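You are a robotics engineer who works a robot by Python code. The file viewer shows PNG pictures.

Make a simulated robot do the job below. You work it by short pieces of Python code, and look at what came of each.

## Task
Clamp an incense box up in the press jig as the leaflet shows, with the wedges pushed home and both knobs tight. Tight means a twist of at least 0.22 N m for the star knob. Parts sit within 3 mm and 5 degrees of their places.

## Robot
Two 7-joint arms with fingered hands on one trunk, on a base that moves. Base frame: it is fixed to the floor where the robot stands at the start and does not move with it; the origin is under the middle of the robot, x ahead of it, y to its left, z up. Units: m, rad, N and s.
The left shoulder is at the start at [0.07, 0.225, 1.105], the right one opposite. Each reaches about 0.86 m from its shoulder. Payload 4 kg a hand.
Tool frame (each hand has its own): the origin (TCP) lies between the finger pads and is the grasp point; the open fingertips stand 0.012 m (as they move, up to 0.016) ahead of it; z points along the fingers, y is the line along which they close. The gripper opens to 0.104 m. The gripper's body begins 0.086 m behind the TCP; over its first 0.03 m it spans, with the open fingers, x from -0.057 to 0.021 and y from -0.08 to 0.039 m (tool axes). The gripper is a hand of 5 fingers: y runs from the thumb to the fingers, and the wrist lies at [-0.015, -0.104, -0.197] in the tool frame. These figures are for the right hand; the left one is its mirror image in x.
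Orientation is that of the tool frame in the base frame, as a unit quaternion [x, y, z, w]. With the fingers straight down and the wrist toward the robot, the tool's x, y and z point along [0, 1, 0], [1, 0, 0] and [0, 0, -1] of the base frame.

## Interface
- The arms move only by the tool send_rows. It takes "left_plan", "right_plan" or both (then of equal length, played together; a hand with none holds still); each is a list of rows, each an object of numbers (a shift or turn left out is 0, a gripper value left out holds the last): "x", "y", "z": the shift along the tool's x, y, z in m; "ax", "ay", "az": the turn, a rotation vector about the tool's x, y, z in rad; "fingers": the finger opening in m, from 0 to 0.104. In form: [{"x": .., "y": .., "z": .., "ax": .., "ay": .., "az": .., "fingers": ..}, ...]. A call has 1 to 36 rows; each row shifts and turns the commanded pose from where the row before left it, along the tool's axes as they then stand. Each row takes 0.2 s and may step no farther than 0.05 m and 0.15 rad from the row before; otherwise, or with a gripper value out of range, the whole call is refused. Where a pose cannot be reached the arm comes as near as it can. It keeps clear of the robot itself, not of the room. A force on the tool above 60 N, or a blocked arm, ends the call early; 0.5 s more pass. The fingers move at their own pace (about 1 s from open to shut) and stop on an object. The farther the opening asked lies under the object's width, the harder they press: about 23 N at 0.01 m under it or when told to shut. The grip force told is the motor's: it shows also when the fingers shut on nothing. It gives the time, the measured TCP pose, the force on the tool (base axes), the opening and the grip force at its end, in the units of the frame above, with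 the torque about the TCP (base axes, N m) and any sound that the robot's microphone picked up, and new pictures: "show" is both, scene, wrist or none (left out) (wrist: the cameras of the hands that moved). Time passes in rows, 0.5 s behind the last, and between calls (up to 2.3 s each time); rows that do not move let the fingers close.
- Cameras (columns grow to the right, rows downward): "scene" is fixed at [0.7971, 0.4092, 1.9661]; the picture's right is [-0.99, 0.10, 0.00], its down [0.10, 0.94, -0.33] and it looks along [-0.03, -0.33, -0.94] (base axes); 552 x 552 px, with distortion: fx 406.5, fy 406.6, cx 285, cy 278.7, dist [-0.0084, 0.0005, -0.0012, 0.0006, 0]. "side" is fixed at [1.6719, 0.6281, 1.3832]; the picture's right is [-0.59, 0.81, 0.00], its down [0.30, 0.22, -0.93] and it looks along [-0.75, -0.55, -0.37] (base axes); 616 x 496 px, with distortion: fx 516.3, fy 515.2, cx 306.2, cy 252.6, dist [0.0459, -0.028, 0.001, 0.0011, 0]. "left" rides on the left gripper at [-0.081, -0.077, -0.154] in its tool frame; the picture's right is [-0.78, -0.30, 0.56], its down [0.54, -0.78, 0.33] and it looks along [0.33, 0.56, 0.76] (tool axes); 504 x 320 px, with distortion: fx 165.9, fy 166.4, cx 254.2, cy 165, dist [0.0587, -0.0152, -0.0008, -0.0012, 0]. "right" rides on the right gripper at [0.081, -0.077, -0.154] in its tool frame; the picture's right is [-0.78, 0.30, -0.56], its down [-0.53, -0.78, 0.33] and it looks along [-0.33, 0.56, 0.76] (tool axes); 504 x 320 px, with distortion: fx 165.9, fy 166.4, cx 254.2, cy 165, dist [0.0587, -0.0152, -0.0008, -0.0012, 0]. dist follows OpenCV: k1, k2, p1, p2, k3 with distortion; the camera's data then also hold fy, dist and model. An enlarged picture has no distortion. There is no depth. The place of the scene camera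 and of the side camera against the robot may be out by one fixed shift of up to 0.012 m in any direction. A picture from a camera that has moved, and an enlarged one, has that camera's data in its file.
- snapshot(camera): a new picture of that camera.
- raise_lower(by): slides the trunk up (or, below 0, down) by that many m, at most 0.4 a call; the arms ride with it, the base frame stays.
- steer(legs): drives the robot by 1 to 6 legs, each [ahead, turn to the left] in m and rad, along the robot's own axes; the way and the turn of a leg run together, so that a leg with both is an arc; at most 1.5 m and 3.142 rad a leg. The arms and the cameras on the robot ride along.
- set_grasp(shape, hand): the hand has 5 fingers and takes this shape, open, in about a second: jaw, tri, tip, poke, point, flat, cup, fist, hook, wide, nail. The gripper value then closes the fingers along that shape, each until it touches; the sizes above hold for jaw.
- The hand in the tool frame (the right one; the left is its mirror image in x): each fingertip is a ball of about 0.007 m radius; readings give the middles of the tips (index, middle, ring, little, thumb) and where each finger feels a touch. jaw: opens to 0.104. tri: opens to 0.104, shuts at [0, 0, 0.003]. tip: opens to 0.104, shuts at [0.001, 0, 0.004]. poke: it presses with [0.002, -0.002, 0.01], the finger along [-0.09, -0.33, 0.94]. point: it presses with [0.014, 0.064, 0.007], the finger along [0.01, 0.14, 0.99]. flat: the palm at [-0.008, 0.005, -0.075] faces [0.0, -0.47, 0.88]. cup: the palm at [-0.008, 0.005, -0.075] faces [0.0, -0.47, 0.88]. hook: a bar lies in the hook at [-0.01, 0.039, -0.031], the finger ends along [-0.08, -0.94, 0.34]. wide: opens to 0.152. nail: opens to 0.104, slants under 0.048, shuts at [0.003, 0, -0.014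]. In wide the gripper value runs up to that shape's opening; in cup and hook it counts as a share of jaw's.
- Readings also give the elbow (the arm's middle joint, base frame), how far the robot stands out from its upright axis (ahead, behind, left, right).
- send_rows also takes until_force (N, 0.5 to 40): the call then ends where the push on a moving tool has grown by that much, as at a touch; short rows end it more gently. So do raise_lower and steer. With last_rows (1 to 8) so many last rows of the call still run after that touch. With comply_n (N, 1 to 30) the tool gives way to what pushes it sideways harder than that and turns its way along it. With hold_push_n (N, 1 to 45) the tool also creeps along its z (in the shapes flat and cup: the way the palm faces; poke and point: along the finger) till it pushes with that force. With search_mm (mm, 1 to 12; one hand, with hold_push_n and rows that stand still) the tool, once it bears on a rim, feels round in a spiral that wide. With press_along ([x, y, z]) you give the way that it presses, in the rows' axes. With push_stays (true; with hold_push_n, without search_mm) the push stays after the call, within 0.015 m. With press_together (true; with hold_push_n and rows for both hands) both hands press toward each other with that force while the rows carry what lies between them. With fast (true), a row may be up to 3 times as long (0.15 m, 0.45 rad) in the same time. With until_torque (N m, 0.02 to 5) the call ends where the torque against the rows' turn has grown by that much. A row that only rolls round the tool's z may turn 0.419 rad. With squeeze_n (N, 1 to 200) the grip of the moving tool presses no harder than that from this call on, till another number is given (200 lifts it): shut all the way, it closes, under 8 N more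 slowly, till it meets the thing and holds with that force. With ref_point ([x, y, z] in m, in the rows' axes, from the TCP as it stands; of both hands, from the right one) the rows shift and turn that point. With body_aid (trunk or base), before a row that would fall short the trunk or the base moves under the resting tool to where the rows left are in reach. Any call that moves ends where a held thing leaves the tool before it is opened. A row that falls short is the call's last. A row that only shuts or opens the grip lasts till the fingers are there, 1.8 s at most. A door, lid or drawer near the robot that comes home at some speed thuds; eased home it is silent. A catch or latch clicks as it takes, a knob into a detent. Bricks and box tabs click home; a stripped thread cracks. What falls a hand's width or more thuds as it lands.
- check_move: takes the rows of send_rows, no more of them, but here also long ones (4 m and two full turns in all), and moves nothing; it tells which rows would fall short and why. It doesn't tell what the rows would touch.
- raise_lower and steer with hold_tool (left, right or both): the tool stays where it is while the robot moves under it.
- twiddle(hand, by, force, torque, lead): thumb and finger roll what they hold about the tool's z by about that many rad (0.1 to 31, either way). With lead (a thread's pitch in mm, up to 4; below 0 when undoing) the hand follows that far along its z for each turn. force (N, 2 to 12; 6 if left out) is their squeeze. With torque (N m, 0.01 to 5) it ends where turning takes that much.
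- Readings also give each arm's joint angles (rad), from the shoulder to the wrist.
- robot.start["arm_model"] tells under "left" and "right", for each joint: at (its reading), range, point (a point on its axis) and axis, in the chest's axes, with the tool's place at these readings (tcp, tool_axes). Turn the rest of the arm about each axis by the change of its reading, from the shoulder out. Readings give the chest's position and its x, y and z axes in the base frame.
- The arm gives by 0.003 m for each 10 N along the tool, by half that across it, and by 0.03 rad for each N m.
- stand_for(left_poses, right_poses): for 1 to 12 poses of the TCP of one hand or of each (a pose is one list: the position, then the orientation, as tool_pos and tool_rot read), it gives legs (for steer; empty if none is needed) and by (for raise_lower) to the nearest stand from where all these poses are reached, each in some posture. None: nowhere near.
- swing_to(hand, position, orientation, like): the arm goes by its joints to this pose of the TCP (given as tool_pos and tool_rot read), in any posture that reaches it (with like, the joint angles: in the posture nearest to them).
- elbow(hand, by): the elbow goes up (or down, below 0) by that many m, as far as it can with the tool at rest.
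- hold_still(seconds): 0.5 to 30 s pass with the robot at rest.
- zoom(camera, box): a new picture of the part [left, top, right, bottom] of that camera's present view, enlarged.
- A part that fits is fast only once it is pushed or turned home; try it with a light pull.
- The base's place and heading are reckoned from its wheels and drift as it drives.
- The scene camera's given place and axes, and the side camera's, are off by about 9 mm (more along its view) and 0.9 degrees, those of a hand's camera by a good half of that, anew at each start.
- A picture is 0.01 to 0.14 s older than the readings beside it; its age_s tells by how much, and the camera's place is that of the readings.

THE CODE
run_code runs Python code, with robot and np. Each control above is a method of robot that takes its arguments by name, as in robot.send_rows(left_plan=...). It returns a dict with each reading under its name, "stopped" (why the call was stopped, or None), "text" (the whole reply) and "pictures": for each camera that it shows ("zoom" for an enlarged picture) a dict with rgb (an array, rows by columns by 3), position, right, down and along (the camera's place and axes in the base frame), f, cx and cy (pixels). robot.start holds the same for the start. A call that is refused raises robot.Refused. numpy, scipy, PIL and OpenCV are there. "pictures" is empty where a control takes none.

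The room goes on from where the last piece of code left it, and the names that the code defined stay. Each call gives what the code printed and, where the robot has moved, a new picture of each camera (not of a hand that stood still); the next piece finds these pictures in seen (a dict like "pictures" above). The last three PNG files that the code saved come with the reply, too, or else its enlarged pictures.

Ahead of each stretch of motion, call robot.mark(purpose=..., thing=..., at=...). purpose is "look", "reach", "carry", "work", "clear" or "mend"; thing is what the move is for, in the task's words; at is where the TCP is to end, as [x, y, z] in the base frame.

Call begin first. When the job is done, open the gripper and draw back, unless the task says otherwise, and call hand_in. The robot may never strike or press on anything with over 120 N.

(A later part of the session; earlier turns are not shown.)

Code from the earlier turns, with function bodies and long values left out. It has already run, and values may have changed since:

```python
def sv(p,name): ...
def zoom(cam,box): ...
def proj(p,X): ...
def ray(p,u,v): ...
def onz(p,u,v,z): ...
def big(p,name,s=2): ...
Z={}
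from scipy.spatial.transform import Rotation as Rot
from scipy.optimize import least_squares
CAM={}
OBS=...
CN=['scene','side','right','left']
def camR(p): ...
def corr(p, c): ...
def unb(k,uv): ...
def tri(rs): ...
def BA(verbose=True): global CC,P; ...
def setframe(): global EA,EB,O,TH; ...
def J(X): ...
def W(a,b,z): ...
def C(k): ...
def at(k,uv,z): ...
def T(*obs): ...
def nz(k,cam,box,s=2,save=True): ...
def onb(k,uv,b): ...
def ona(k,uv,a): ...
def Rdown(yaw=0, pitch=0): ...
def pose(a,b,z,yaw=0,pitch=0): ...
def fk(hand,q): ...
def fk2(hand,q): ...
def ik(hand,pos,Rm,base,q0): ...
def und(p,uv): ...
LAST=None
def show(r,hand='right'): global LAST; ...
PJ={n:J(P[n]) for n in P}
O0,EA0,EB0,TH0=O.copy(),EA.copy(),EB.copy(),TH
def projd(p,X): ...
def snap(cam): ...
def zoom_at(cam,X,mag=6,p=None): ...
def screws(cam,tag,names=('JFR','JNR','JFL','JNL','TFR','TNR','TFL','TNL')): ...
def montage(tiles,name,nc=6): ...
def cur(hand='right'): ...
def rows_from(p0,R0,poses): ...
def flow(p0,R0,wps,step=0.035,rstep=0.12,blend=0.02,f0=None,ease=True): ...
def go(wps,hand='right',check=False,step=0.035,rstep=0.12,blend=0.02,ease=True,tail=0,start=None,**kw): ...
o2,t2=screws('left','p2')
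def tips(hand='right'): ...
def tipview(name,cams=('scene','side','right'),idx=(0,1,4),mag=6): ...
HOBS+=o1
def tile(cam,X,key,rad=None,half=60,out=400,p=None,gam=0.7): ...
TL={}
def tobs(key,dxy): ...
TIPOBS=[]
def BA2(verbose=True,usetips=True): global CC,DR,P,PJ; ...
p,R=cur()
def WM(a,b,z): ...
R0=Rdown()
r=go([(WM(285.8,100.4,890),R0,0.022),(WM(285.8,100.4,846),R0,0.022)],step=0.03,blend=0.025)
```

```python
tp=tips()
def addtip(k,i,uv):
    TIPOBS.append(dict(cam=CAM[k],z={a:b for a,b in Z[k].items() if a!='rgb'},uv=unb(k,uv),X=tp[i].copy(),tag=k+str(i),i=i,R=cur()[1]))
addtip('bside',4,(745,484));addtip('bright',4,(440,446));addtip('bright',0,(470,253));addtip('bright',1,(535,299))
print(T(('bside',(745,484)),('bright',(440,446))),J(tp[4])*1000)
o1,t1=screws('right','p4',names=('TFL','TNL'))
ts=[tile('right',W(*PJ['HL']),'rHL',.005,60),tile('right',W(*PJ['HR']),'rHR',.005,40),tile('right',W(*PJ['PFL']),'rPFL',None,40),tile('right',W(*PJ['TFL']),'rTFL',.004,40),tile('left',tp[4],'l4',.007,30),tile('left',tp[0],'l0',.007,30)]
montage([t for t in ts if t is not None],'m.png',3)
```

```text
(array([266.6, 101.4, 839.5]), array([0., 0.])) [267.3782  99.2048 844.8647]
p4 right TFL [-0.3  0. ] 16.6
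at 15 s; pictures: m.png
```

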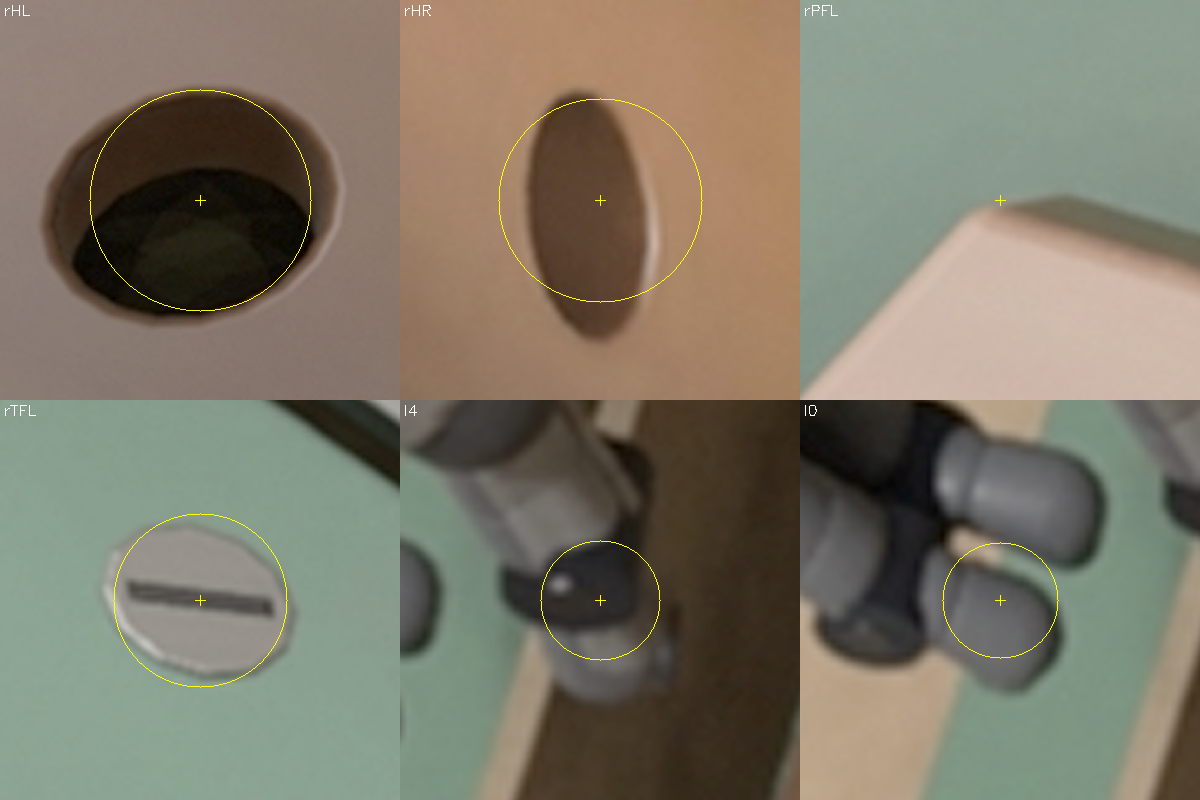

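```python
HOBS+=o1
for key,n,d in [('rHL','HL',(-6,7)),('rHR','HR',(-7,15)),('rPFL','PFL',(-20,12))]:
    o=tobs(key,d);o['n']=n;o['tag']='p4';HOBS.append(o)
for key,i,d in [('l4',4,(3,42)),('l0',0,(5,34))]:
    o=tobs(key,d);o['i']=i;o['R']=cur()[1];TIPOBS.append(o)
def tiptri():
    for grp in (TIPOBS[:7],TIPOBS[7:]):
      for i in (0,4):
        sub=[o for o in grp if o['i']==i]
        rs=[(corr(o['z'],CC[o['cam']])['position'],ray(corr(o['z'],CC[o['cam']]),*o['uv'])) for o in sub]
        X=tri(rs);print(i,[o['cam'] for o in sub],(sub[0]['R'].T@(X-sub[0]['X'])*1000).round(1),[float(round(np.linalg.norm(np.cross(X-o,d))*1000,1)) for o,d in rs])
tiptri()
keep=(dict(CC),dict(P))
BA2(usetips=1.0);tiptri()
```

```text
0 ['right', 'side', 'scene', 'left'] [1.9 0.5 1.7] [1.4, 0.8, 0.5, 1.9]
4 ['right', 'side', 'left'] [3.6 0.6 1.7] [1.9, 1.3, 1.6]
0 ['right', 'left'] [ 5.2 -3.9 -1.2] [0.5, 0.5]
4 ['side', 'right', 'left'] [ 3.1 -0.1  4.2] [0.6, 1.1, 1.1]
cost 150.39376560789455 322 drive [ 0.     -0.0004  0.0002 -0.0001] tz [0.0014 0.0014] sd SL [0.0005 0.0006 0.0013]
scene [-0.0041 -0.0073  0.0098  0.0025 -0.0048  0.0122]
side [ 0.0056  0.0113  0.0005  0.0017 -0.0006 -0.0068]
right [ 0.0035 -0.0012 -0.0022 -0.0054  0.0038  0.0023]
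left [ 0.0018  0.0002  0.0021 -0.0011  0.0056 -0.0089]
O [ 0.6531 -0.0545  0.    ] TH -9.696963231435245 dO 0.00021475001699920057 -0.0007622273691854752
SL [  0.  148.4 868.7]
SR [  -0.  -148.4  868.7]
JFL [ 46.2 165.6 793.4]
TFL [354.4 228.8 783.2]
TFR [ 354.1 -228.8  783.2]
HL [236.4 198.8 813.1]
PFL [184.1 220.7 800.1]
l1 CFR [-2.1788  0.0969]
l1 CNL [-1.9839  0.7314]
r0 tip [1.6771 0.6353]
r4 tip [9.3282 1.872 ]
s0 tip [-3.1816 -4.2921]
s4 tip [-5.8342 -6.4901]
c0 tip [ 0.698  -2.9662]
l0 tip [ 2.8034 -2.1475]
l4 tip [ 3.8034 -4.3349]
bside4 tip [ -5.5371 -10.8569]
bright4 tip [ 9.1421 -0.0645]
bright0 tip [ 7.7477 -0.3696]
bright1 tip [ 9.5798 -2.7974]
l4 tip [-0.1997 -4.0411]
l0 tip [-0.4811 -2.9299]
0 ['right', 'side', 'scene', 'left'] [1.4 0.4 1.5] [1.1, 1.0, 0.3, 1.3]
4 ['right', 'side', 'left'] [2.8 0.6 1.7] [1.5, 1.4, 1.3]
0 ['right', 'left'] [ 3.6 -2.8  0.1] [0.0, 0.0]
4 ['side', 'right', 'left'] [ 2.4 -0.1  4.1] [0.7, 0.6, 0.9]
at 15 s; pictures: none, as the robot has not moved
```

```python
R0=Rdown()
r=go([(WM(285.7,100.4,828),R0)],step=0.012)
print(Rot.from_matrix(R0.T@cur()[1]).as_rotvec())
r=show(robot.send_rows(right_plan=[{'fingers':0.0}],squeeze_n=20))
print(r['text'])
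tipview('c',cams=('right',))
```

```text
t 16.3 stop None J [285.6 101.  827.3] F [-0.1, 0.2, 0.6] Tq [0.0, -0.02, -0.02] open 0.0225 grip 0.0
{"right joints allow a turn about the tool's z of": [0.175, -0.698]}
[ 0.      0.     -0.0064]
t 17.8 stop None J [285.5 100.9 827.1] F [0.3, 0.0, -0.4] Tq [-0.02, -0.03, -0.01] open 0.0006 grip 20.2
{'left_mean force': [-0.05, 0.03, 0.1], 'right_mean force': [0.19, -0.1, 0.3], 'right_touch': [[0.0088, 0.0027, 0.0049], [-0.0068, 0.0016, 0.0047], None, None, [0.0002, -0.0041, 0.0031]], "right joints allow a turn about the tool's z of": [0.175, -0.698]}
time: 17.8
left_tool_pos: [0.6263, 0.4201, 1.2202]
left_tool_rot: [0.965, 0.262, 0.001, 0.001]
left_contact_force: [0.2, 0.5, 0.9]
left_mean force: [-0.05, 0.03, 0.1]
left_wrist_torque: [-0.01, 0.01, -0.01]
left_opening: 0.1035
left_gripper_force: 0.1
left_shape: jaw
left_fingertips: [[-0.0066, 0.0585, 0.0034], [0.0105, 0.0585, 0.0036], [0.0278, 0.0595, -0.0002], [0.0425, 0.057, -0.0194], [-0.0001, -0.0592, 0.0022]]
left_joint angles: [1.424, 1.429, -0.714, 1.642, 2.073, -1.78, -0.604]
left_elbow: [0.3541, 0.5466, 1.2121]
right_tool_pos: [0.9516, -0.0032, 0.8271]
right_tool_rot: [0.762, 0.647, 0.001, 0.0]
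right_contact_force: [0.3, 0.0, -0.4]
right_mean force: [0.19, -0.1, 0.3]
right_wrist_torque: [-0.02, -0.03, -0.01]
right_opening: 0.0006
right_gripper_force: 20.2
right_shape: tri
right_fingertips: [[0.0088, 0.0071, 0.0044], [-0.0078, 0.0062, 0.0042], [-0.0249, -0.0077, -0.0565], [-0.0359, -0.0075, -0.0641], [0.0007, -0.0095, 0.0036]]
right_touch: [[0.0088, 0.0027, 0.0049], [-0.0068, 0.0016, 0.0047], -, -, [0.0002, -0.0041, 0.0031]]
right_joint angles: [1.203, -0.105, -1.388, 0.548, 0.634, -0.976, 1.042]
right_elbow: [0.5976, -0.1712, 1.0929]
right joints allow a turn about the tool's z of: [0.175, -0.698]
trunk travel left (down, up): [-0.701, 0.239]
robot x, y, heading: [0.2207, -0.0008, -0.003]
stands out: [0.777, 0.27, 0.61, 0.308]
chest position: [0.2209, 0.0004, 1.208]
chest axes: [[1.0, -0.002, -0.0003], [0.002, 1.0, -0.0002], [0.0003, 0.0002, 1.0]]
right 0 [477.4 274.9] 36.4
right 1 [543.4 319.3] 35.5
right 4 [485. 372.] 37.8
at 18 s; pictures: scene, right, side, cright.png
```

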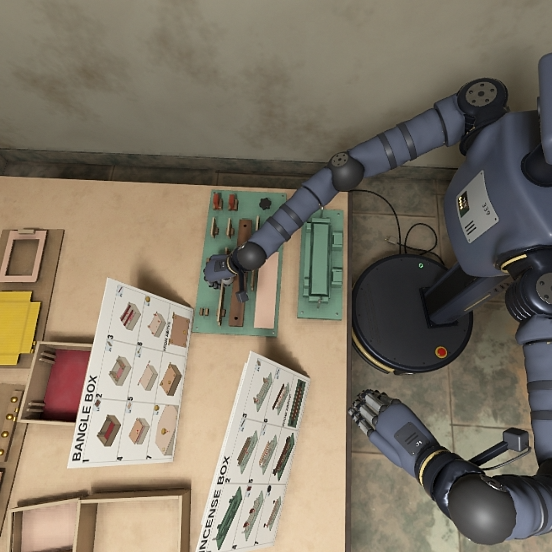

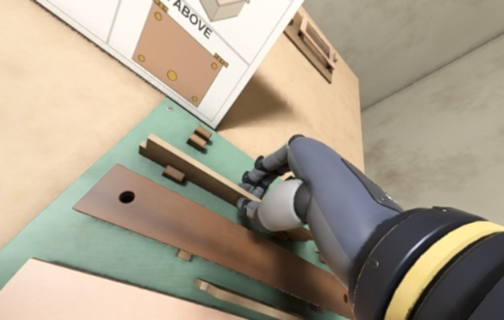

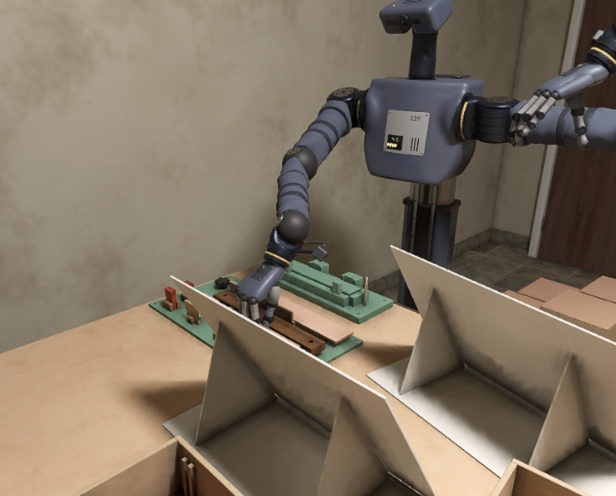

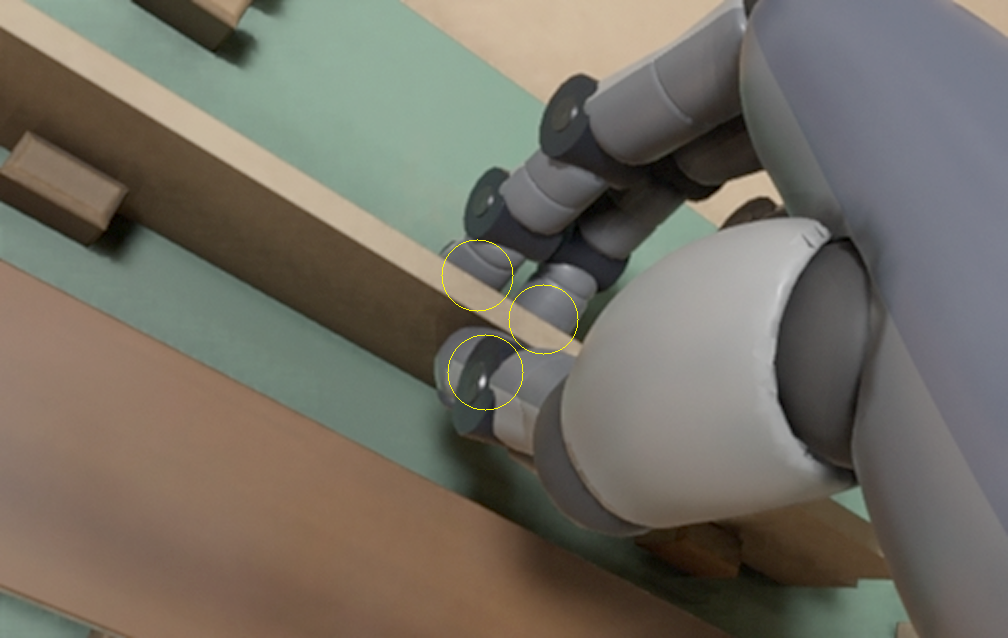

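```python
G1=cur()
robot.mark(purpose='carry',thing='long wall',at=list(WM(27,0,837)))
p,R=cur()
r=go([(p+[0,0,.085],R0),(WM(27,0.5,912),R0),(WM(27,0.5,900),R0)],step=0.03,blend=0.03)
print(r['right_touch'],r['right_fingertips'],Rot.from_matrix(R0.T@cur()[1]).as_rotvec())
nz('d1','scene',[270,195,360,285]);nz('d2','scene',[265,240,355,330]);nz('d3','side',[265,225,385,322])
```

```text
t 21.3 stop None J [ 25.7   1.7 904.7] F [-0.3, 0.1, -0.8] Tq [0.03, 0.02, -0.01] open 0.0 grip 20.1
{'right_touch': [[0.0094, 0.0011, 0.003], [-0.0079, 0.0011, 0.0037], None, None, [-0.0006, -0.0048, 0.0032]], "right joints allow a turn about the tool's z of": [1.222, -4.538]}
[[0.0094, 0.0011, 0.003], [-0.0079, 0.0011, 0.0037], None, None, [-0.0006, -0.0048, 0.0032]] [[0.0087, 0.0056, 0.0028], [-0.0078, 0.0044, 0.0038], [-0.0257, -0.0037, -0.0658], [-0.0372, -0.0048, -0.0703], [0.0007, -0.0095, 0.0036]] [ 0.0085 -0.0007  0.0021]
at 21 s; pictures: scene, right, side, d1.png, d2.png, d3.png
```

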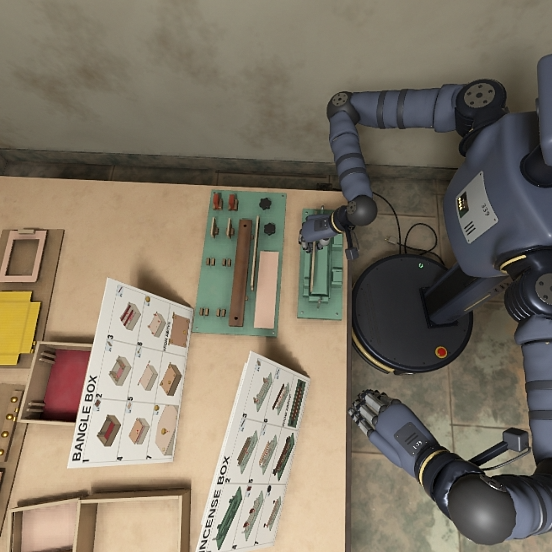

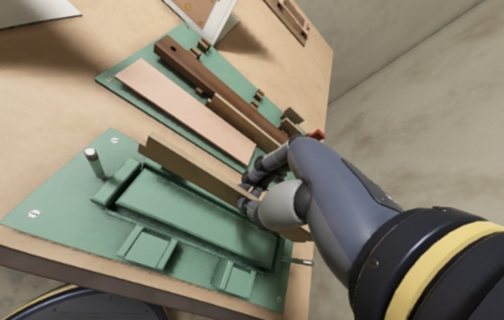

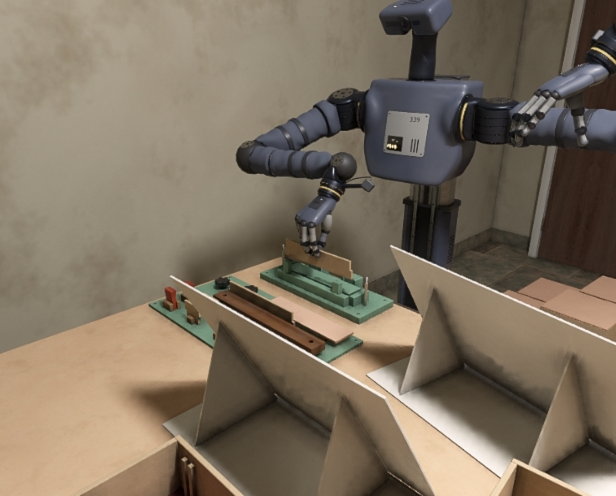

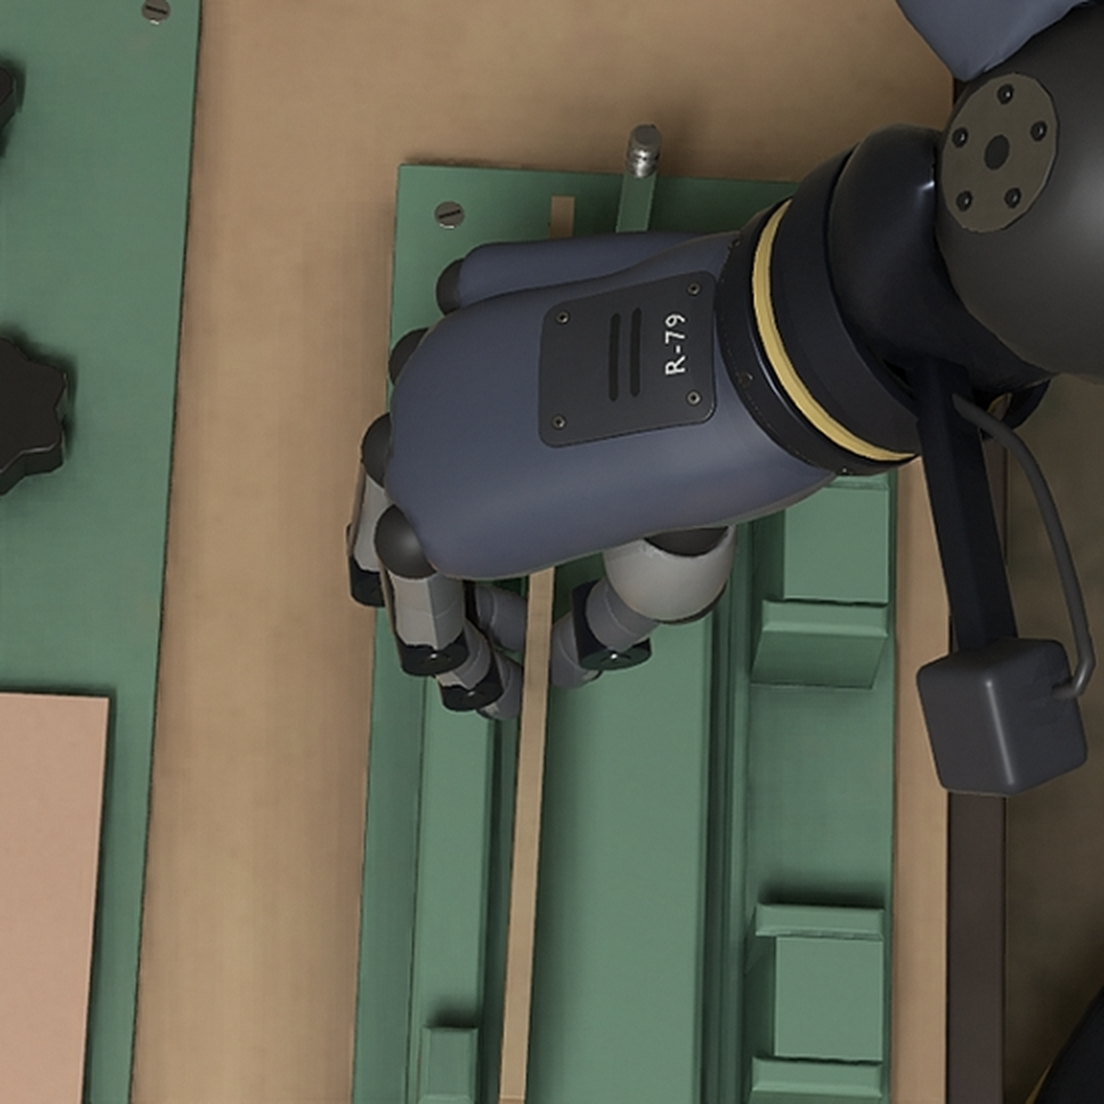

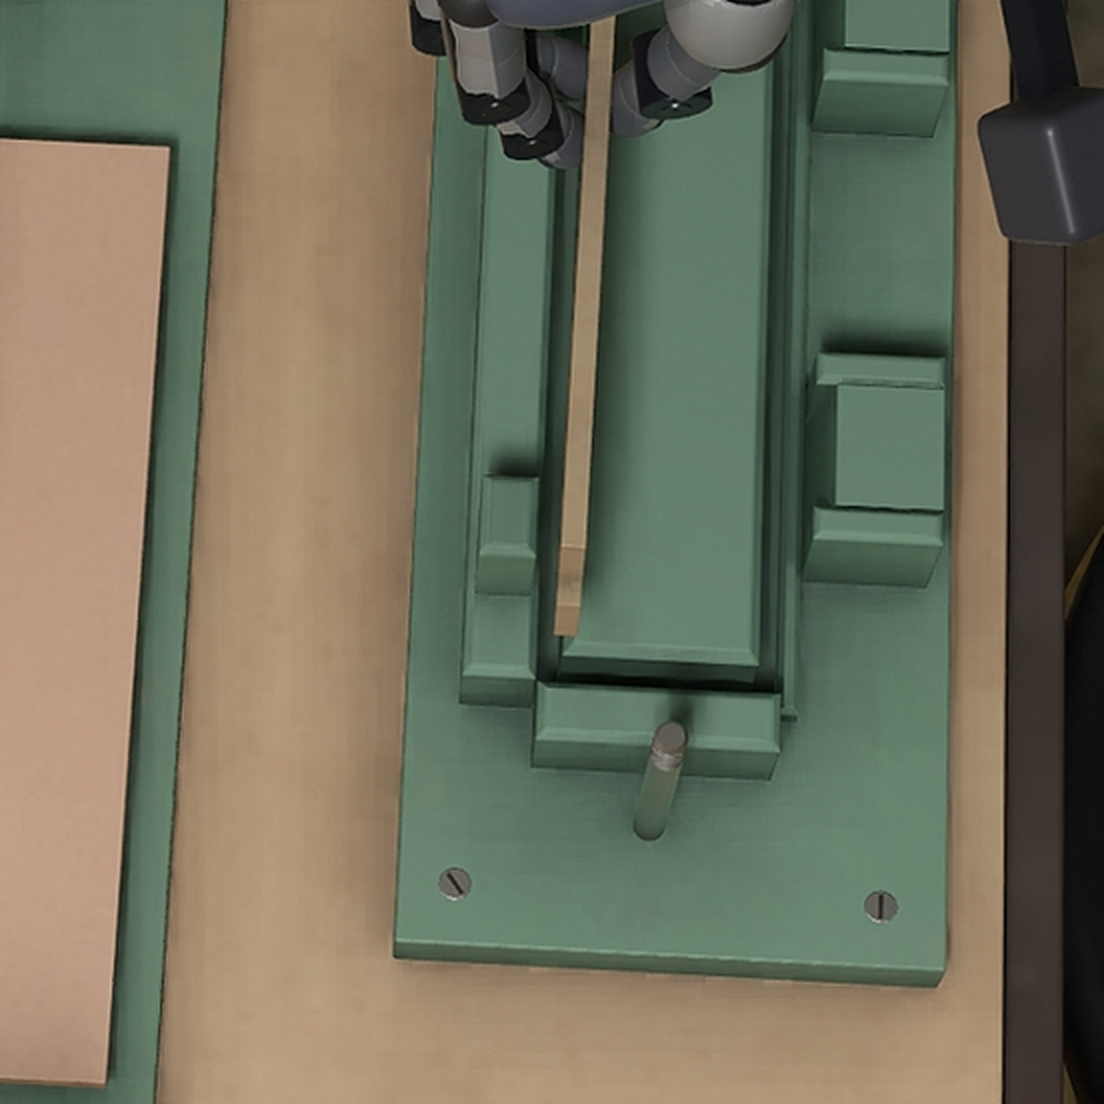

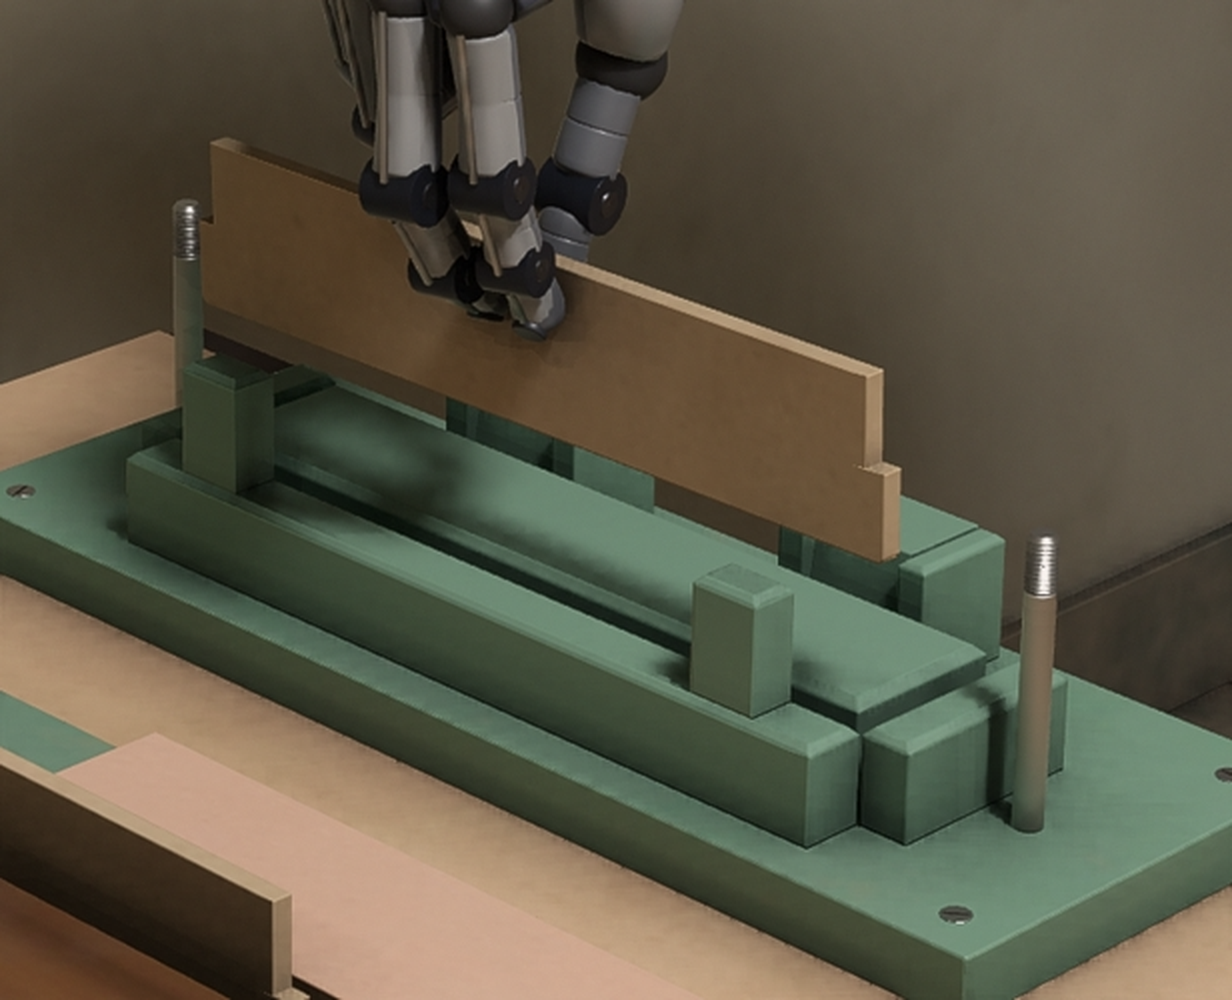

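```python
print('topR far',T(('d1',(552,196)),('d3',(210,141))),'near',T(('d1',(575,197)),('d3',(226,137))))
print('topL far',T(('d2',(561,546)),('d3',(866,377))),'near',T(('d2',(585,547)),('d3',(883,370))))
print('botL far',T(('d2',(553,634)),('d3',(882,561))),'near',T(('d2',(577,635)),('d3',(899,555))))
print('core ch FL',T(('j3',(240,741)),('s2',(594,698))),'fence ch NL',T(('j3',(190,782)),('s2',(594,736))),'stop',T(('j3',(195,787)),('s2',(601,735))),'core NL',T(('j3',(594,758)),('s2',(811,599))))
print('stopR',at('j1',(453,327),.8168),at('j1',(680,338),.8168),'coreR',at('j1',(474,349),.818),at('j1',(657,356),.818))
r=robot.snapshot(camera='right');print([k for k in r]);pp=r['pictures']['right']
p,R=cur();print(p+R@[0.081,-0.077,-0.154],pp['position'],seen['right']['position'])
print(LAST['text'])
```

```text
topR far (array([  24.1, -112. ,  902.8]), array([0.2, 0.2])) near (array([  18.5, -112.1,  902.5]), array([0.1, 0.1]))
topL far (array([ 28. , 116.7, 906.7]), array([0.2, 0.2])) near (array([ 22.6, 116.9, 907. ]), array([0.3, 0.3]))
botL far (array([ 27.3, 123.2, 862.3]), array([0.2, 0.2])) near (array([ 21.7, 123.3, 862.1]), array([0.4, 0.4]))
core ch FL (array([ 23. , 114.9, 818.5]), array([0.1, 0.1])) fence ch NL (array([ 29.3, 120.5, 816.8]), array([0.1, 0.1])) stop (array([ 28.6, 121.2, 817. ]), array([0.1, 0.1])) core NL (array([-24. , 114.4, 818. ]), array([0., 0.]))
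stopR [  28.6967 -121.2032  816.8   ] [ -29.1739 -121.1996  816.8   ] coreR [  23.1754 -114.6302  818.    ] [ -23.345  -115.1616  818.    ]
['stopped', 'text', 'taken', 'pictures']
[0.618  0.0356 1.0593] [0.618  0.0354 1.058 ] [0.618  0.0354 1.058 ]
time: 21.3
left_tool_pos: [0.6265, 0.4202, 1.2201]
left_tool_rot: [0.965, 0.262, 0.001, 0.001]
left_contact_force: [0.2, -0.2, -0.3]
left_wrist_torque: [-0.02, 0.04, -0.02]
left_opening: 0.1035
left_gripper_force: 0.0
left_shape: jaw
left_fingertips: [[-0.0066, 0.0585, 0.0034], [0.0105, 0.0585, 0.0036], [0.0278, 0.0595, -0.0002], [0.0425, 0.057, -0.0194], [-0.0001, -0.0592, 0.0022]]
left_joint angles: [1.433, 1.421, -0.71, 1.635, 2.07, -1.792, -0.599]
left_elbow: [0.3536, 0.5485, 1.2101]
right_tool_pos: [0.6788, -0.0572, 0.9047]
right_tool_rot: [0.765, 0.644, -0.003, -0.003]
right_contact_force: [-0.3, 0.1, -0.8]
right_wrist_torque: [0.03, 0.02, -0.01]
right_opening: 0.0
right_gripper_force: 20.1
right_shape: tri
right_fingertips: [[0.0087, 0.0056, 0.0028], [-0.0078, 0.0044, 0.0038], [-0.0257, -0.0037, -0.0658], [-0.0372, -0.0048, -0.0703], [0.0007, -0.0095, 0.0036]]
right_touch: [[0.0094, 0.0011, 0.003], [-0.0079, 0.0011, 0.0037], -, -, [-0.0006, -0.0048, 0.0032]]
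right_joint angles: [1.155, 0.49, -1.504, 2.121, 0.555, -1.752, 1.686]
right_elbow: [0.5631, -0.3606, 1.0857]
right joints allow a turn about the tool's z of: [1.222, -4.538]
trunk travel left (down, up): [-0.701, 0.239]
robot x, y, heading: [0.2207, -0.0008, -0.003]
stands out: [0.504, 0.27, 0.609, 0.425]
chest position: [0.221, -0.0002, 1.2048]
chest axes: [[1.0, -0.002, -0.0003], [0.002, 1.0, -0.0001], [0.0003, 0.0001, 1.0]]
at 21 s; pictures: none, as the robot has not moved
```

```python
for row in [{'x':0.0},{'x':1.0},{'y':1.0}]:
    r=robot.check_move(right_plan=[row]);print(r)
print(tips())
```

```text
{'stopped': None, 'text': 'every row is in reach\nright fingertips at the last pose, as now bent (base frame): [[0.688, -0.05, 0.9], [0.684, -0.066, 0.899], [0.673, -0.081, 0.969], [0.67, -0.093, 0.973], [0.672, -0.056, 0.9]]', 'every row is in reach': '', 'right fingertips at the last pose, as now bent (base frame)': [[0.688, -0.05, 0.9], [0.684, -0.066, 0.899], [0.673, -0.081, 0.969], [0.67, -0.093, 0.973], [0.672, -0.056, 0.9]], 'pictures': {}}
{'stopped': None, 'text': "right hand would fall short: row 1 (row 1: the arm would meet the robot's body; short by 0.73 m and 0.0 rad; no clear posture reaches the last pose from here; with body_aid the robot looks for a place from which the rows are in reach)\nright fingertips at the last pose, as now bent (base frame): [[0.862, 0.935, 0.897], [0.858, 0.918, 0.896], [0.846, 0.903, 0.966], [0.843, 0.892, 0.97], [0.845, 0.929, 0.897]]", 'right hand would fall short': "row 1 (row 1: the arm would meet the robot's body; short by 0.73 m and 0.0 rad; no clear posture reaches the last pose from here; with body_aid the robot looks for a place from which the rows are in reach)", 'right fingertips at the last pose, as now bent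 (base frame)': [[0.862, 0.935, 0.897], [0.858, 0.918, 0.896], [0.846, 0.903, 0.966], [0.843, 0.892, 0.97], [0.845, 0.929, 0.897]], 'pictures': {}}
{'stopped': None, 'text': 'right hand would fall short: row 1 (row 1: the arm is stretched; short by 0.66 m and 0.0 rad; no clear posture reaches the last pose from here; with body_aid the robot looks for a place from which the rows are in reach)\nright fingertips at the last pose, as now bent (base frame): [[1.673, -0.223, 0.894], [1.669, -0.24, 0.893], [1.658, -0.255, 0.963], [1.655, -0.267, 0.967], [1.657, -0.23, 0.894]]', 'right hand would fall short': 'row 1 (row 1: the arm is stretched; short by 0.66 m and 0.0 rad; no clear posture reaches the last pose from here; with body_aid the robot looks for a place from which the rows are in reach)', 'right fingertips at the last pose, as now bent (base frame)': [[1.673, -0.223, 0.894], [1.669, -0.24, 0.893], [1.658, -0.255, 0.963], [1.655, -0.267, 0.967], [1.657, -0.23, 0.894]], 'pictures': {}}
[[ 0.6858 -0.0496  0.9018]
 [ 0.6818 -0.0656  0.9009]
 [ 0.6713 -0.0819  0.9705]
 [ 0.6683 -0.0931  0.9751]
 [ 0.6695 -0.0549  0.9012]]
at 21 s; pictures: scene, side
```

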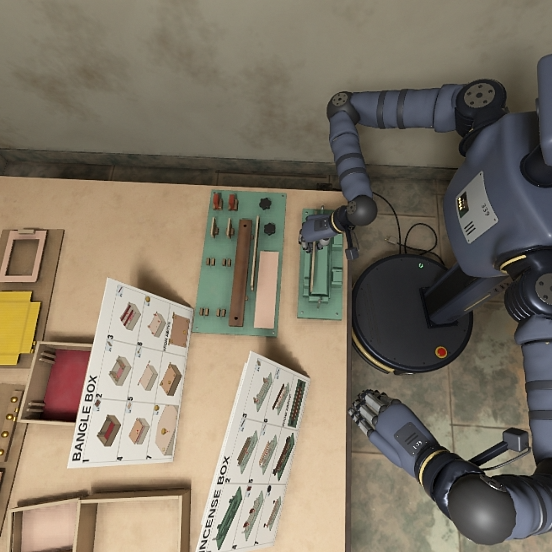

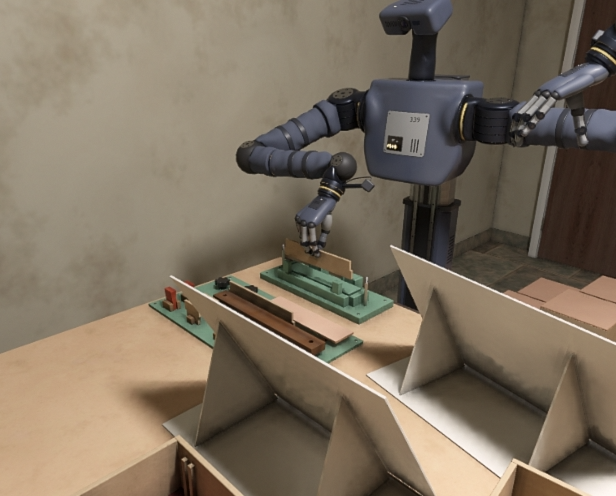

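```python
def cmd(hand='right'):
    key=hand+' fingertips at the last pose, as now bent (base frame)'
    f=lambda row:np.array(robot.check_move(**{hand+'_plan':[row]})[key])
    a=f({'x':0.0});x=(f({'x':3.0})-a).mean(0)/3;y=(f({'y':-3.0})-a).mean(0)/-3
    U,_,V=np.linalg.svd(np.stack([x,y,np.cross(x,y)],1));R=U@V
    ft=np.array(LAST[hand+'_fingertips']);p=np.median(a-ft@R.T,0)
    return p,R
_p=robot.start['pictures']['right'];_R=Rot.from_quat(robot.start['right_tool_rot']).as_matrix()
MT_R=Rot.from_matrix(_R.T@camR(_p)).as_matrix();MT_p=_R.T@(_p['position']-np.array(robot.start['right_tool_pos']))
def settled():
    s=snap('right');R=camR(s)@MT_R.T;return s['position']-R@MT_p,R
def JR(rv):return np.array([rv@EA,rv@EB,rv[2]])
def rotJ(ra,rb,rz):return Rot.from_rotvec(ra*EA+rb*EB+np.array([0,0,rz])).as_matrix()
def state(Rref=None):
    Rref=Rdown() if Rref is None else Rref
    c=cmd();s=settled()
    for n,(p,R) in (('cmd',c),('now',s)):print(n,(J(p)*1000).round(1),JR(Rot.from_matrix(R@Rref.T).as_rotvec()).round(4))
    return c,s
def moved(c,frm,to,rot):
    D=rotJ(*rot);return WM(*to)+D@(c[0]-WM(*frm)),D@c[1]
c,s=state()
# wall: top centre now (23.3,2.4,904.7); about a: left end high -> negative; about b: top is farther out -> negative
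rot=(-0.0183,-0.016,0.0175)
t1=moved(c,(23.3,2.4,904.7),(26.2,0,896),rot);t2=moved(c,(23.3,2.4,904.7),(26.2,0,871),rot)
r=go([t1,t2],start=c,step=0.008,blend=0.002,until_force=4)
c,s=state()
nz('d1','scene',[270,195,360,285],save=False);nz('d2','scene',[265,240,355,330]);nz('d3','side',[265,225,385,322]);big(Z['d1'],'d1.png')
```

```text
Traceback (most recent call last):
  File "code32", line 22, in <module>
    c,s=state()
        ~~~~~^^
  File "code32", line 17, in state
    c=cmd();s=settled()
  File "code32", line 5, in cmd
    a=f({'x':0.0});x=(f({'x':3.0})-a).mean(0)/3;y=(f({'y':-3.0})-a).mean(0)/-3
                      ~^^^^^^^^^^^
  File "code32", line 4, in <lambda>
    f=lambda row:np.array(robot.check_move(**{hand+'_plan':[row]})[key])
                          ~~~~~~~~~~~~~~~~^^^^^^^^^^^^^^^^^^^^^^^^
Refused: 3.0 is not a number from -1.5 to 1.5
at 21 s; pictures: scene, side
```

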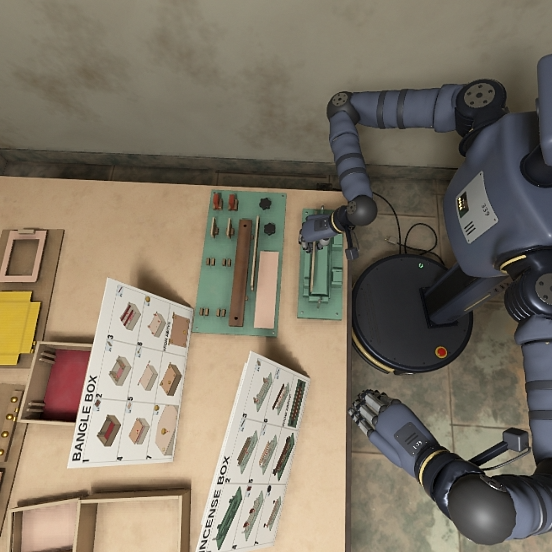

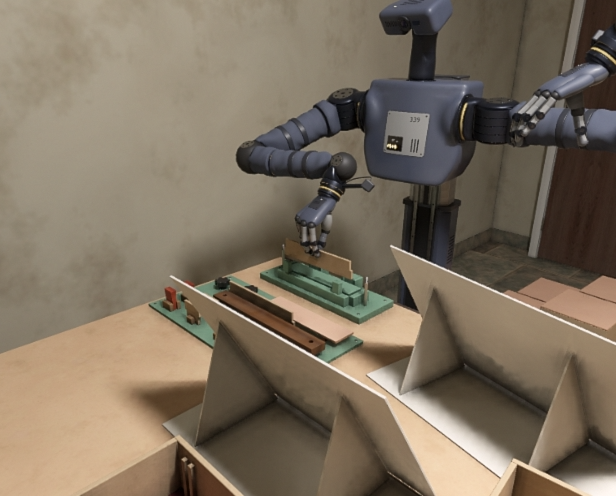

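```python
def cmd(hand='right'):
    key=hand+' fingertips at the last pose, as now bent (base frame)'
    f=lambda row:np.array(robot.check_move(**{hand+'_plan':[row]})[key])
    a=f({'x':0.0});x=(f({'x':1.5})-a).mean(0)/1.5;y=(f({'y':1.5})-a).mean(0)/1.5
    U,_,V=np.linalg.svd(np.stack([x,y,np.cross(x,y)],1));R=U@V
    ft=np.array(LAST[hand+'_fingertips']);p=np.median(a-ft@R.T,0)
    return p,R
c,s=state()
rot=(-0.0183,-0.016,0.0175)
t1=moved(c,(23.3,2.4,904.7),(26.0,0,896),rot);t2=moved(c,(23.3,2.4,904.7),(26.0,0,871),rot)
r=go([t1,t2],start=c,step=0.008,blend=0.002,until_force=4)
c,s=state()
nz('d1','scene',[270,195,360,285],save=False);nz('d2','scene',[265,240,355,330]);nz('d3','side',[265,225,385,322]);big(Z['d1'],'d1.png')
```

```text
cmd [ 28.    1.7 902.9] [-0.0033  0.006  -0.0051]
now [ 25.5   3.2 903.8] [-0.0009  0.006  -0.0045]
t 23.4 stop None J [ 30.   -0.4 868.8] F [0.4, -1.2, -0.8] Tq [0.01, 0.0, 0.03] open 0.0 grip 19.7
{'right_touch': [[0.0086, 0.0009, 0.0034], [-0.006, 0.0003, 0.003], None, None, [-0.0007, -0.0056, 0.0025]], "right joints allow a turn about the tool's z of": [1.396, -4.363]}
cmd [ 30.5  -0.8 868.7] [-0.0213 -0.0107  0.0123]
now [ 30.7   0.5 870.5] [-0.0219 -0.0128  0.0104]
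at 23 s; pictures: scene, right, side, d2.png, d3.png, d1.png
```

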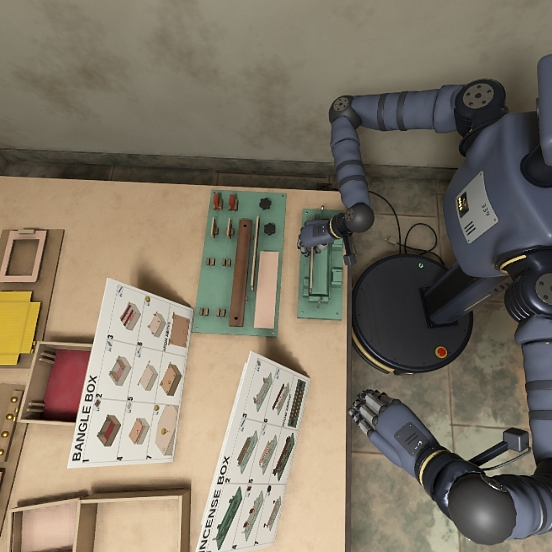

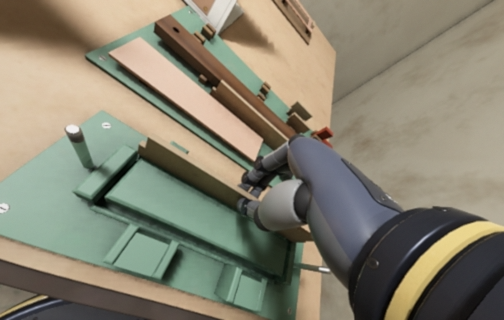

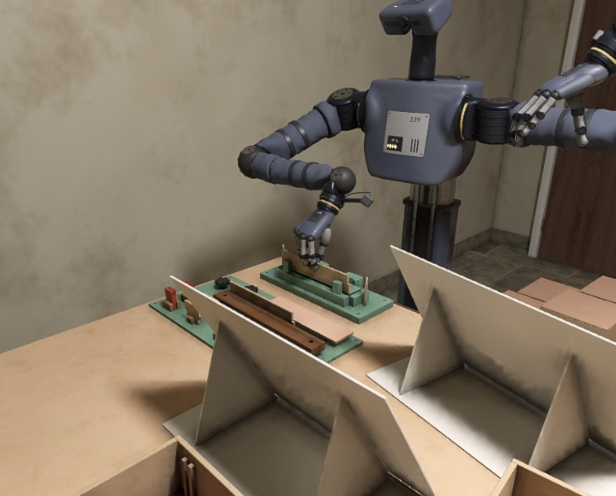

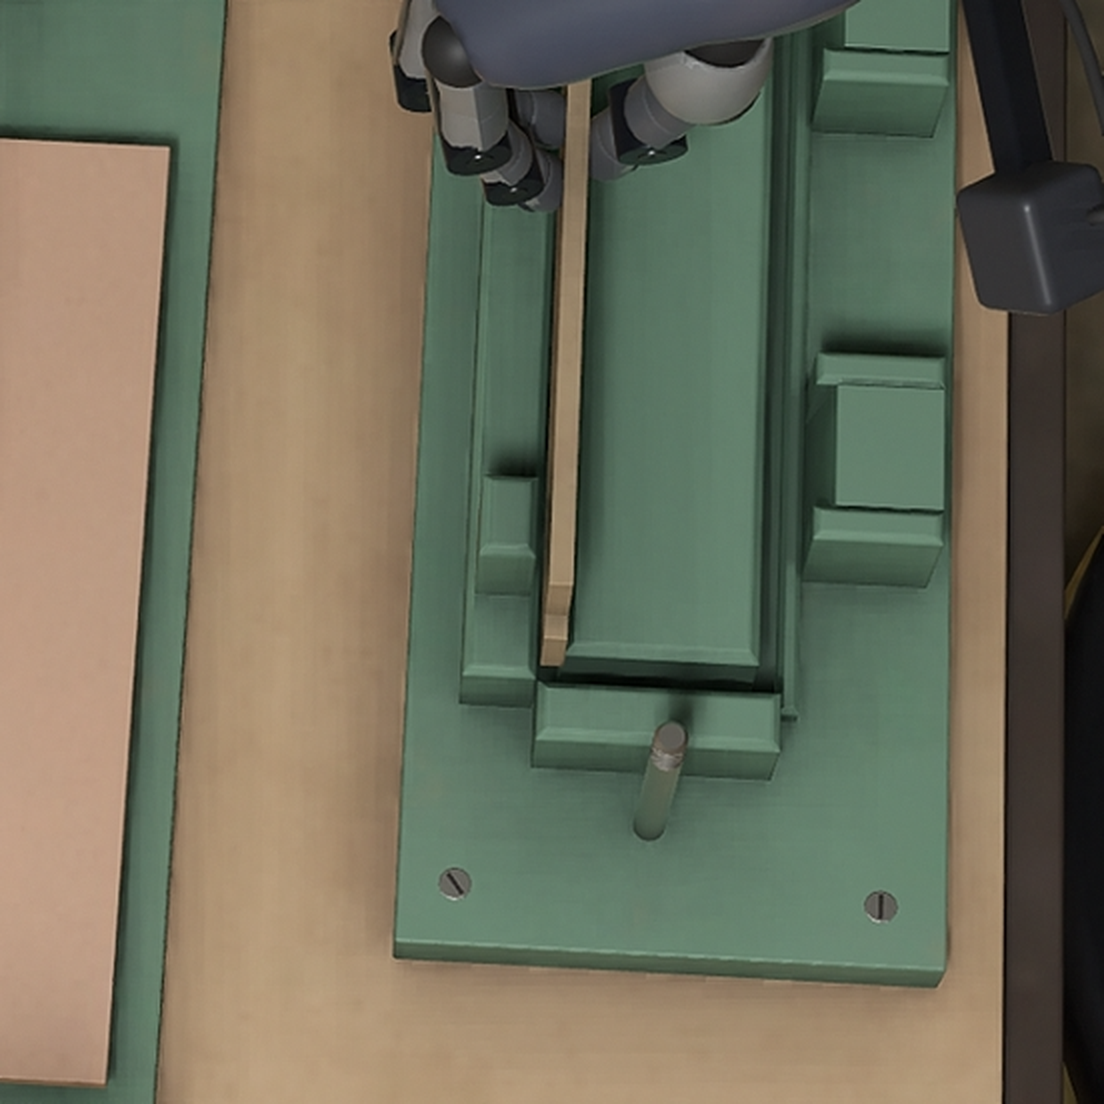

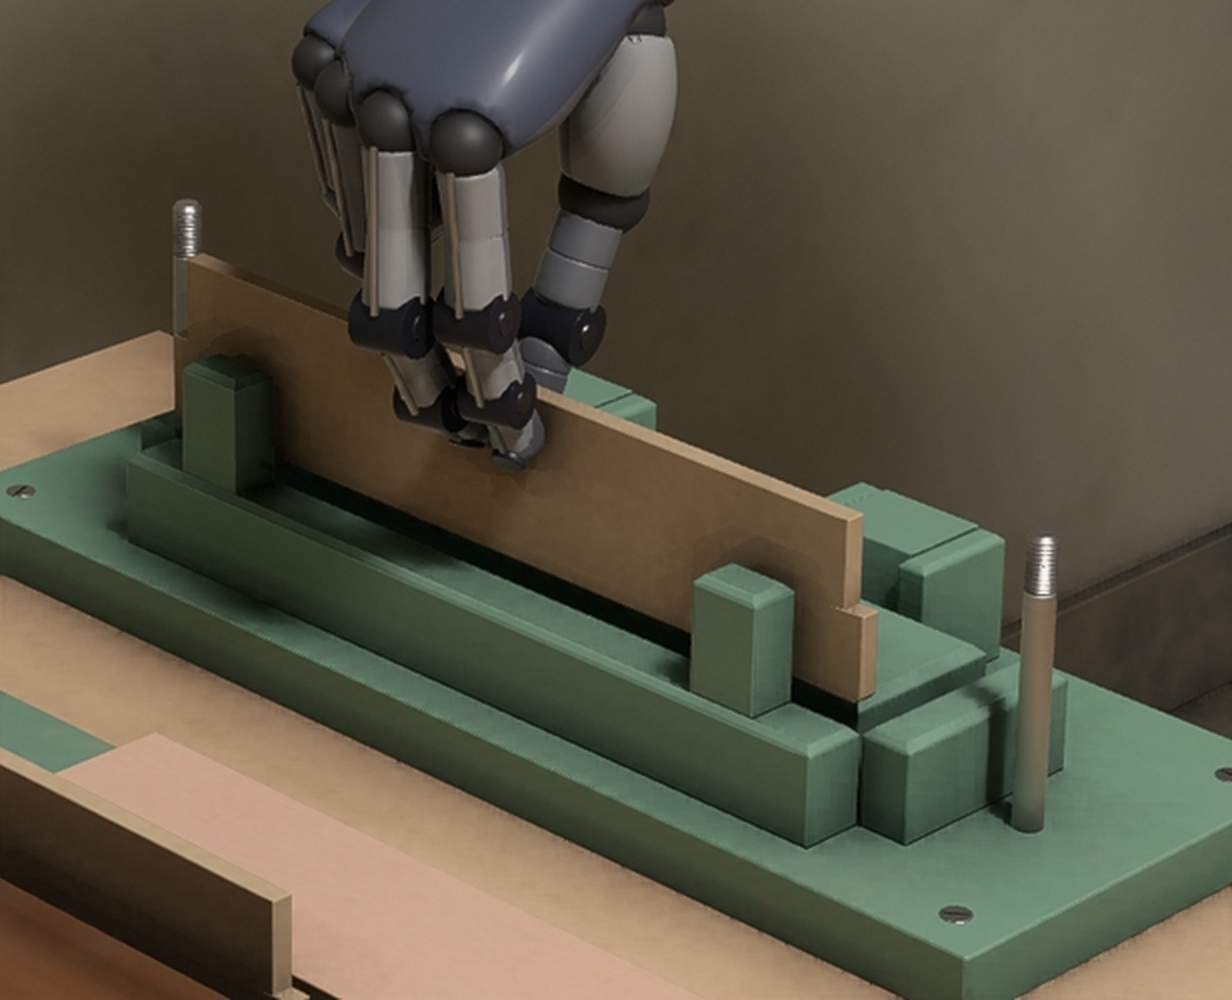

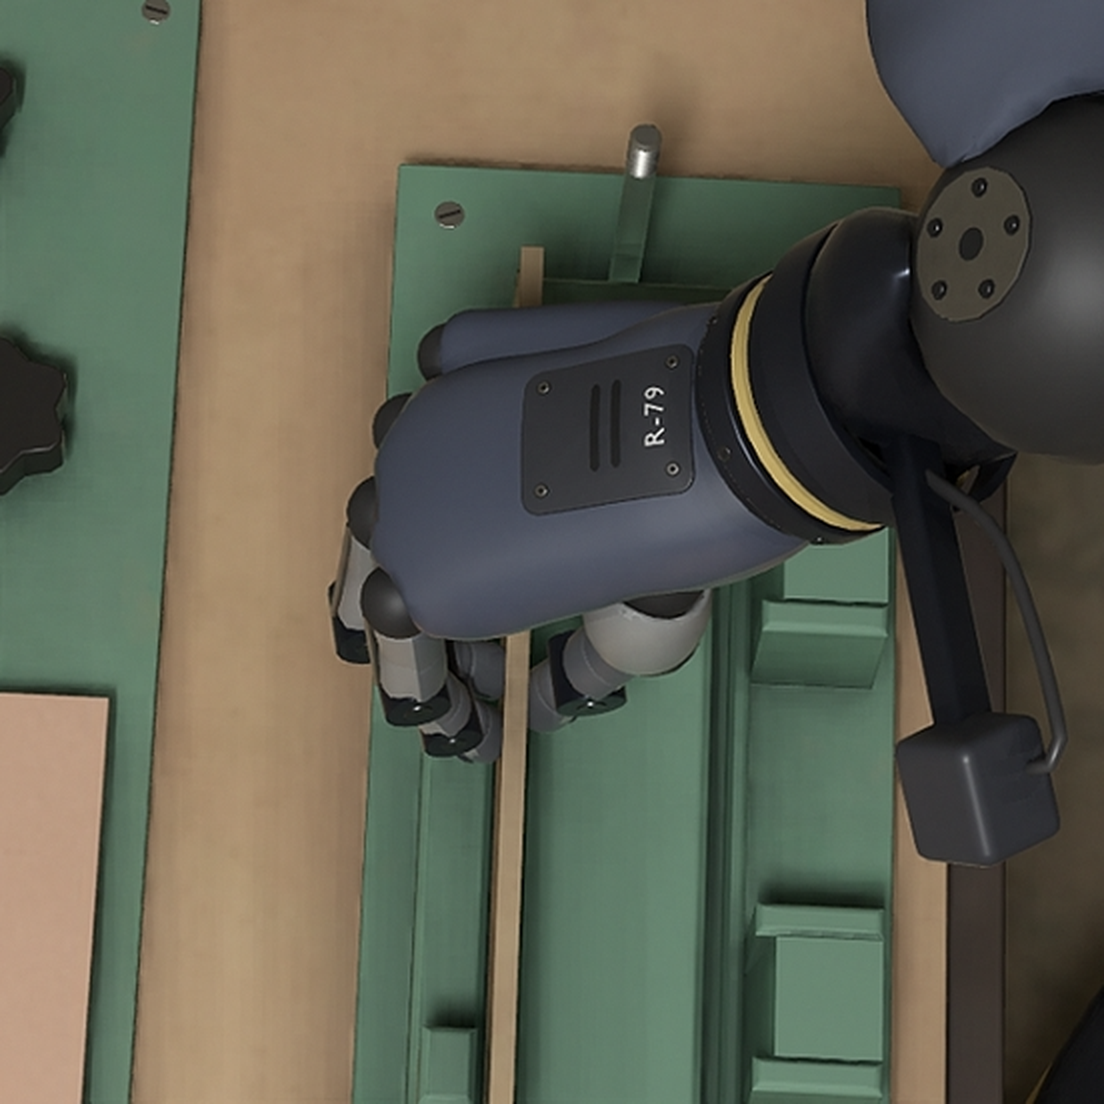

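```python
print('topR far',T(('d1',(521,246)),('d3',(188,258))),'near',T(('d1',(544,247)),('d3',(204,253))))
print('topL far',T(('d2',(549,583)),('d3',(846,520))),'near',T(('d2',(573,584)),('d3',(862,513))))
print('botL far',T(('d2',(540,665)),('d3',(859,701))),'near',T(('d2',(563,666)),('d3',(875,694))))
```

```text
topR far (array([  29.7, -115.2,  871. ]), array([0.1, 0.1])) near (array([  24. , -115.2,  870.9]), array([0.1, 0.1]))
topL far (array([ 29. , 113.4, 870. ]), array([0.1, 0.1])) near (array([ 23.5, 113.4, 870.1]), array([0.1, 0.1]))
botL far (array([ 28.7, 119.3, 825.3]), array([0.1, 0.1])) near (array([ 23.2, 119.3, 825.3]), array([0.2, 0.2]))
at 23 s; pictures: none, as the robot has not moved
```

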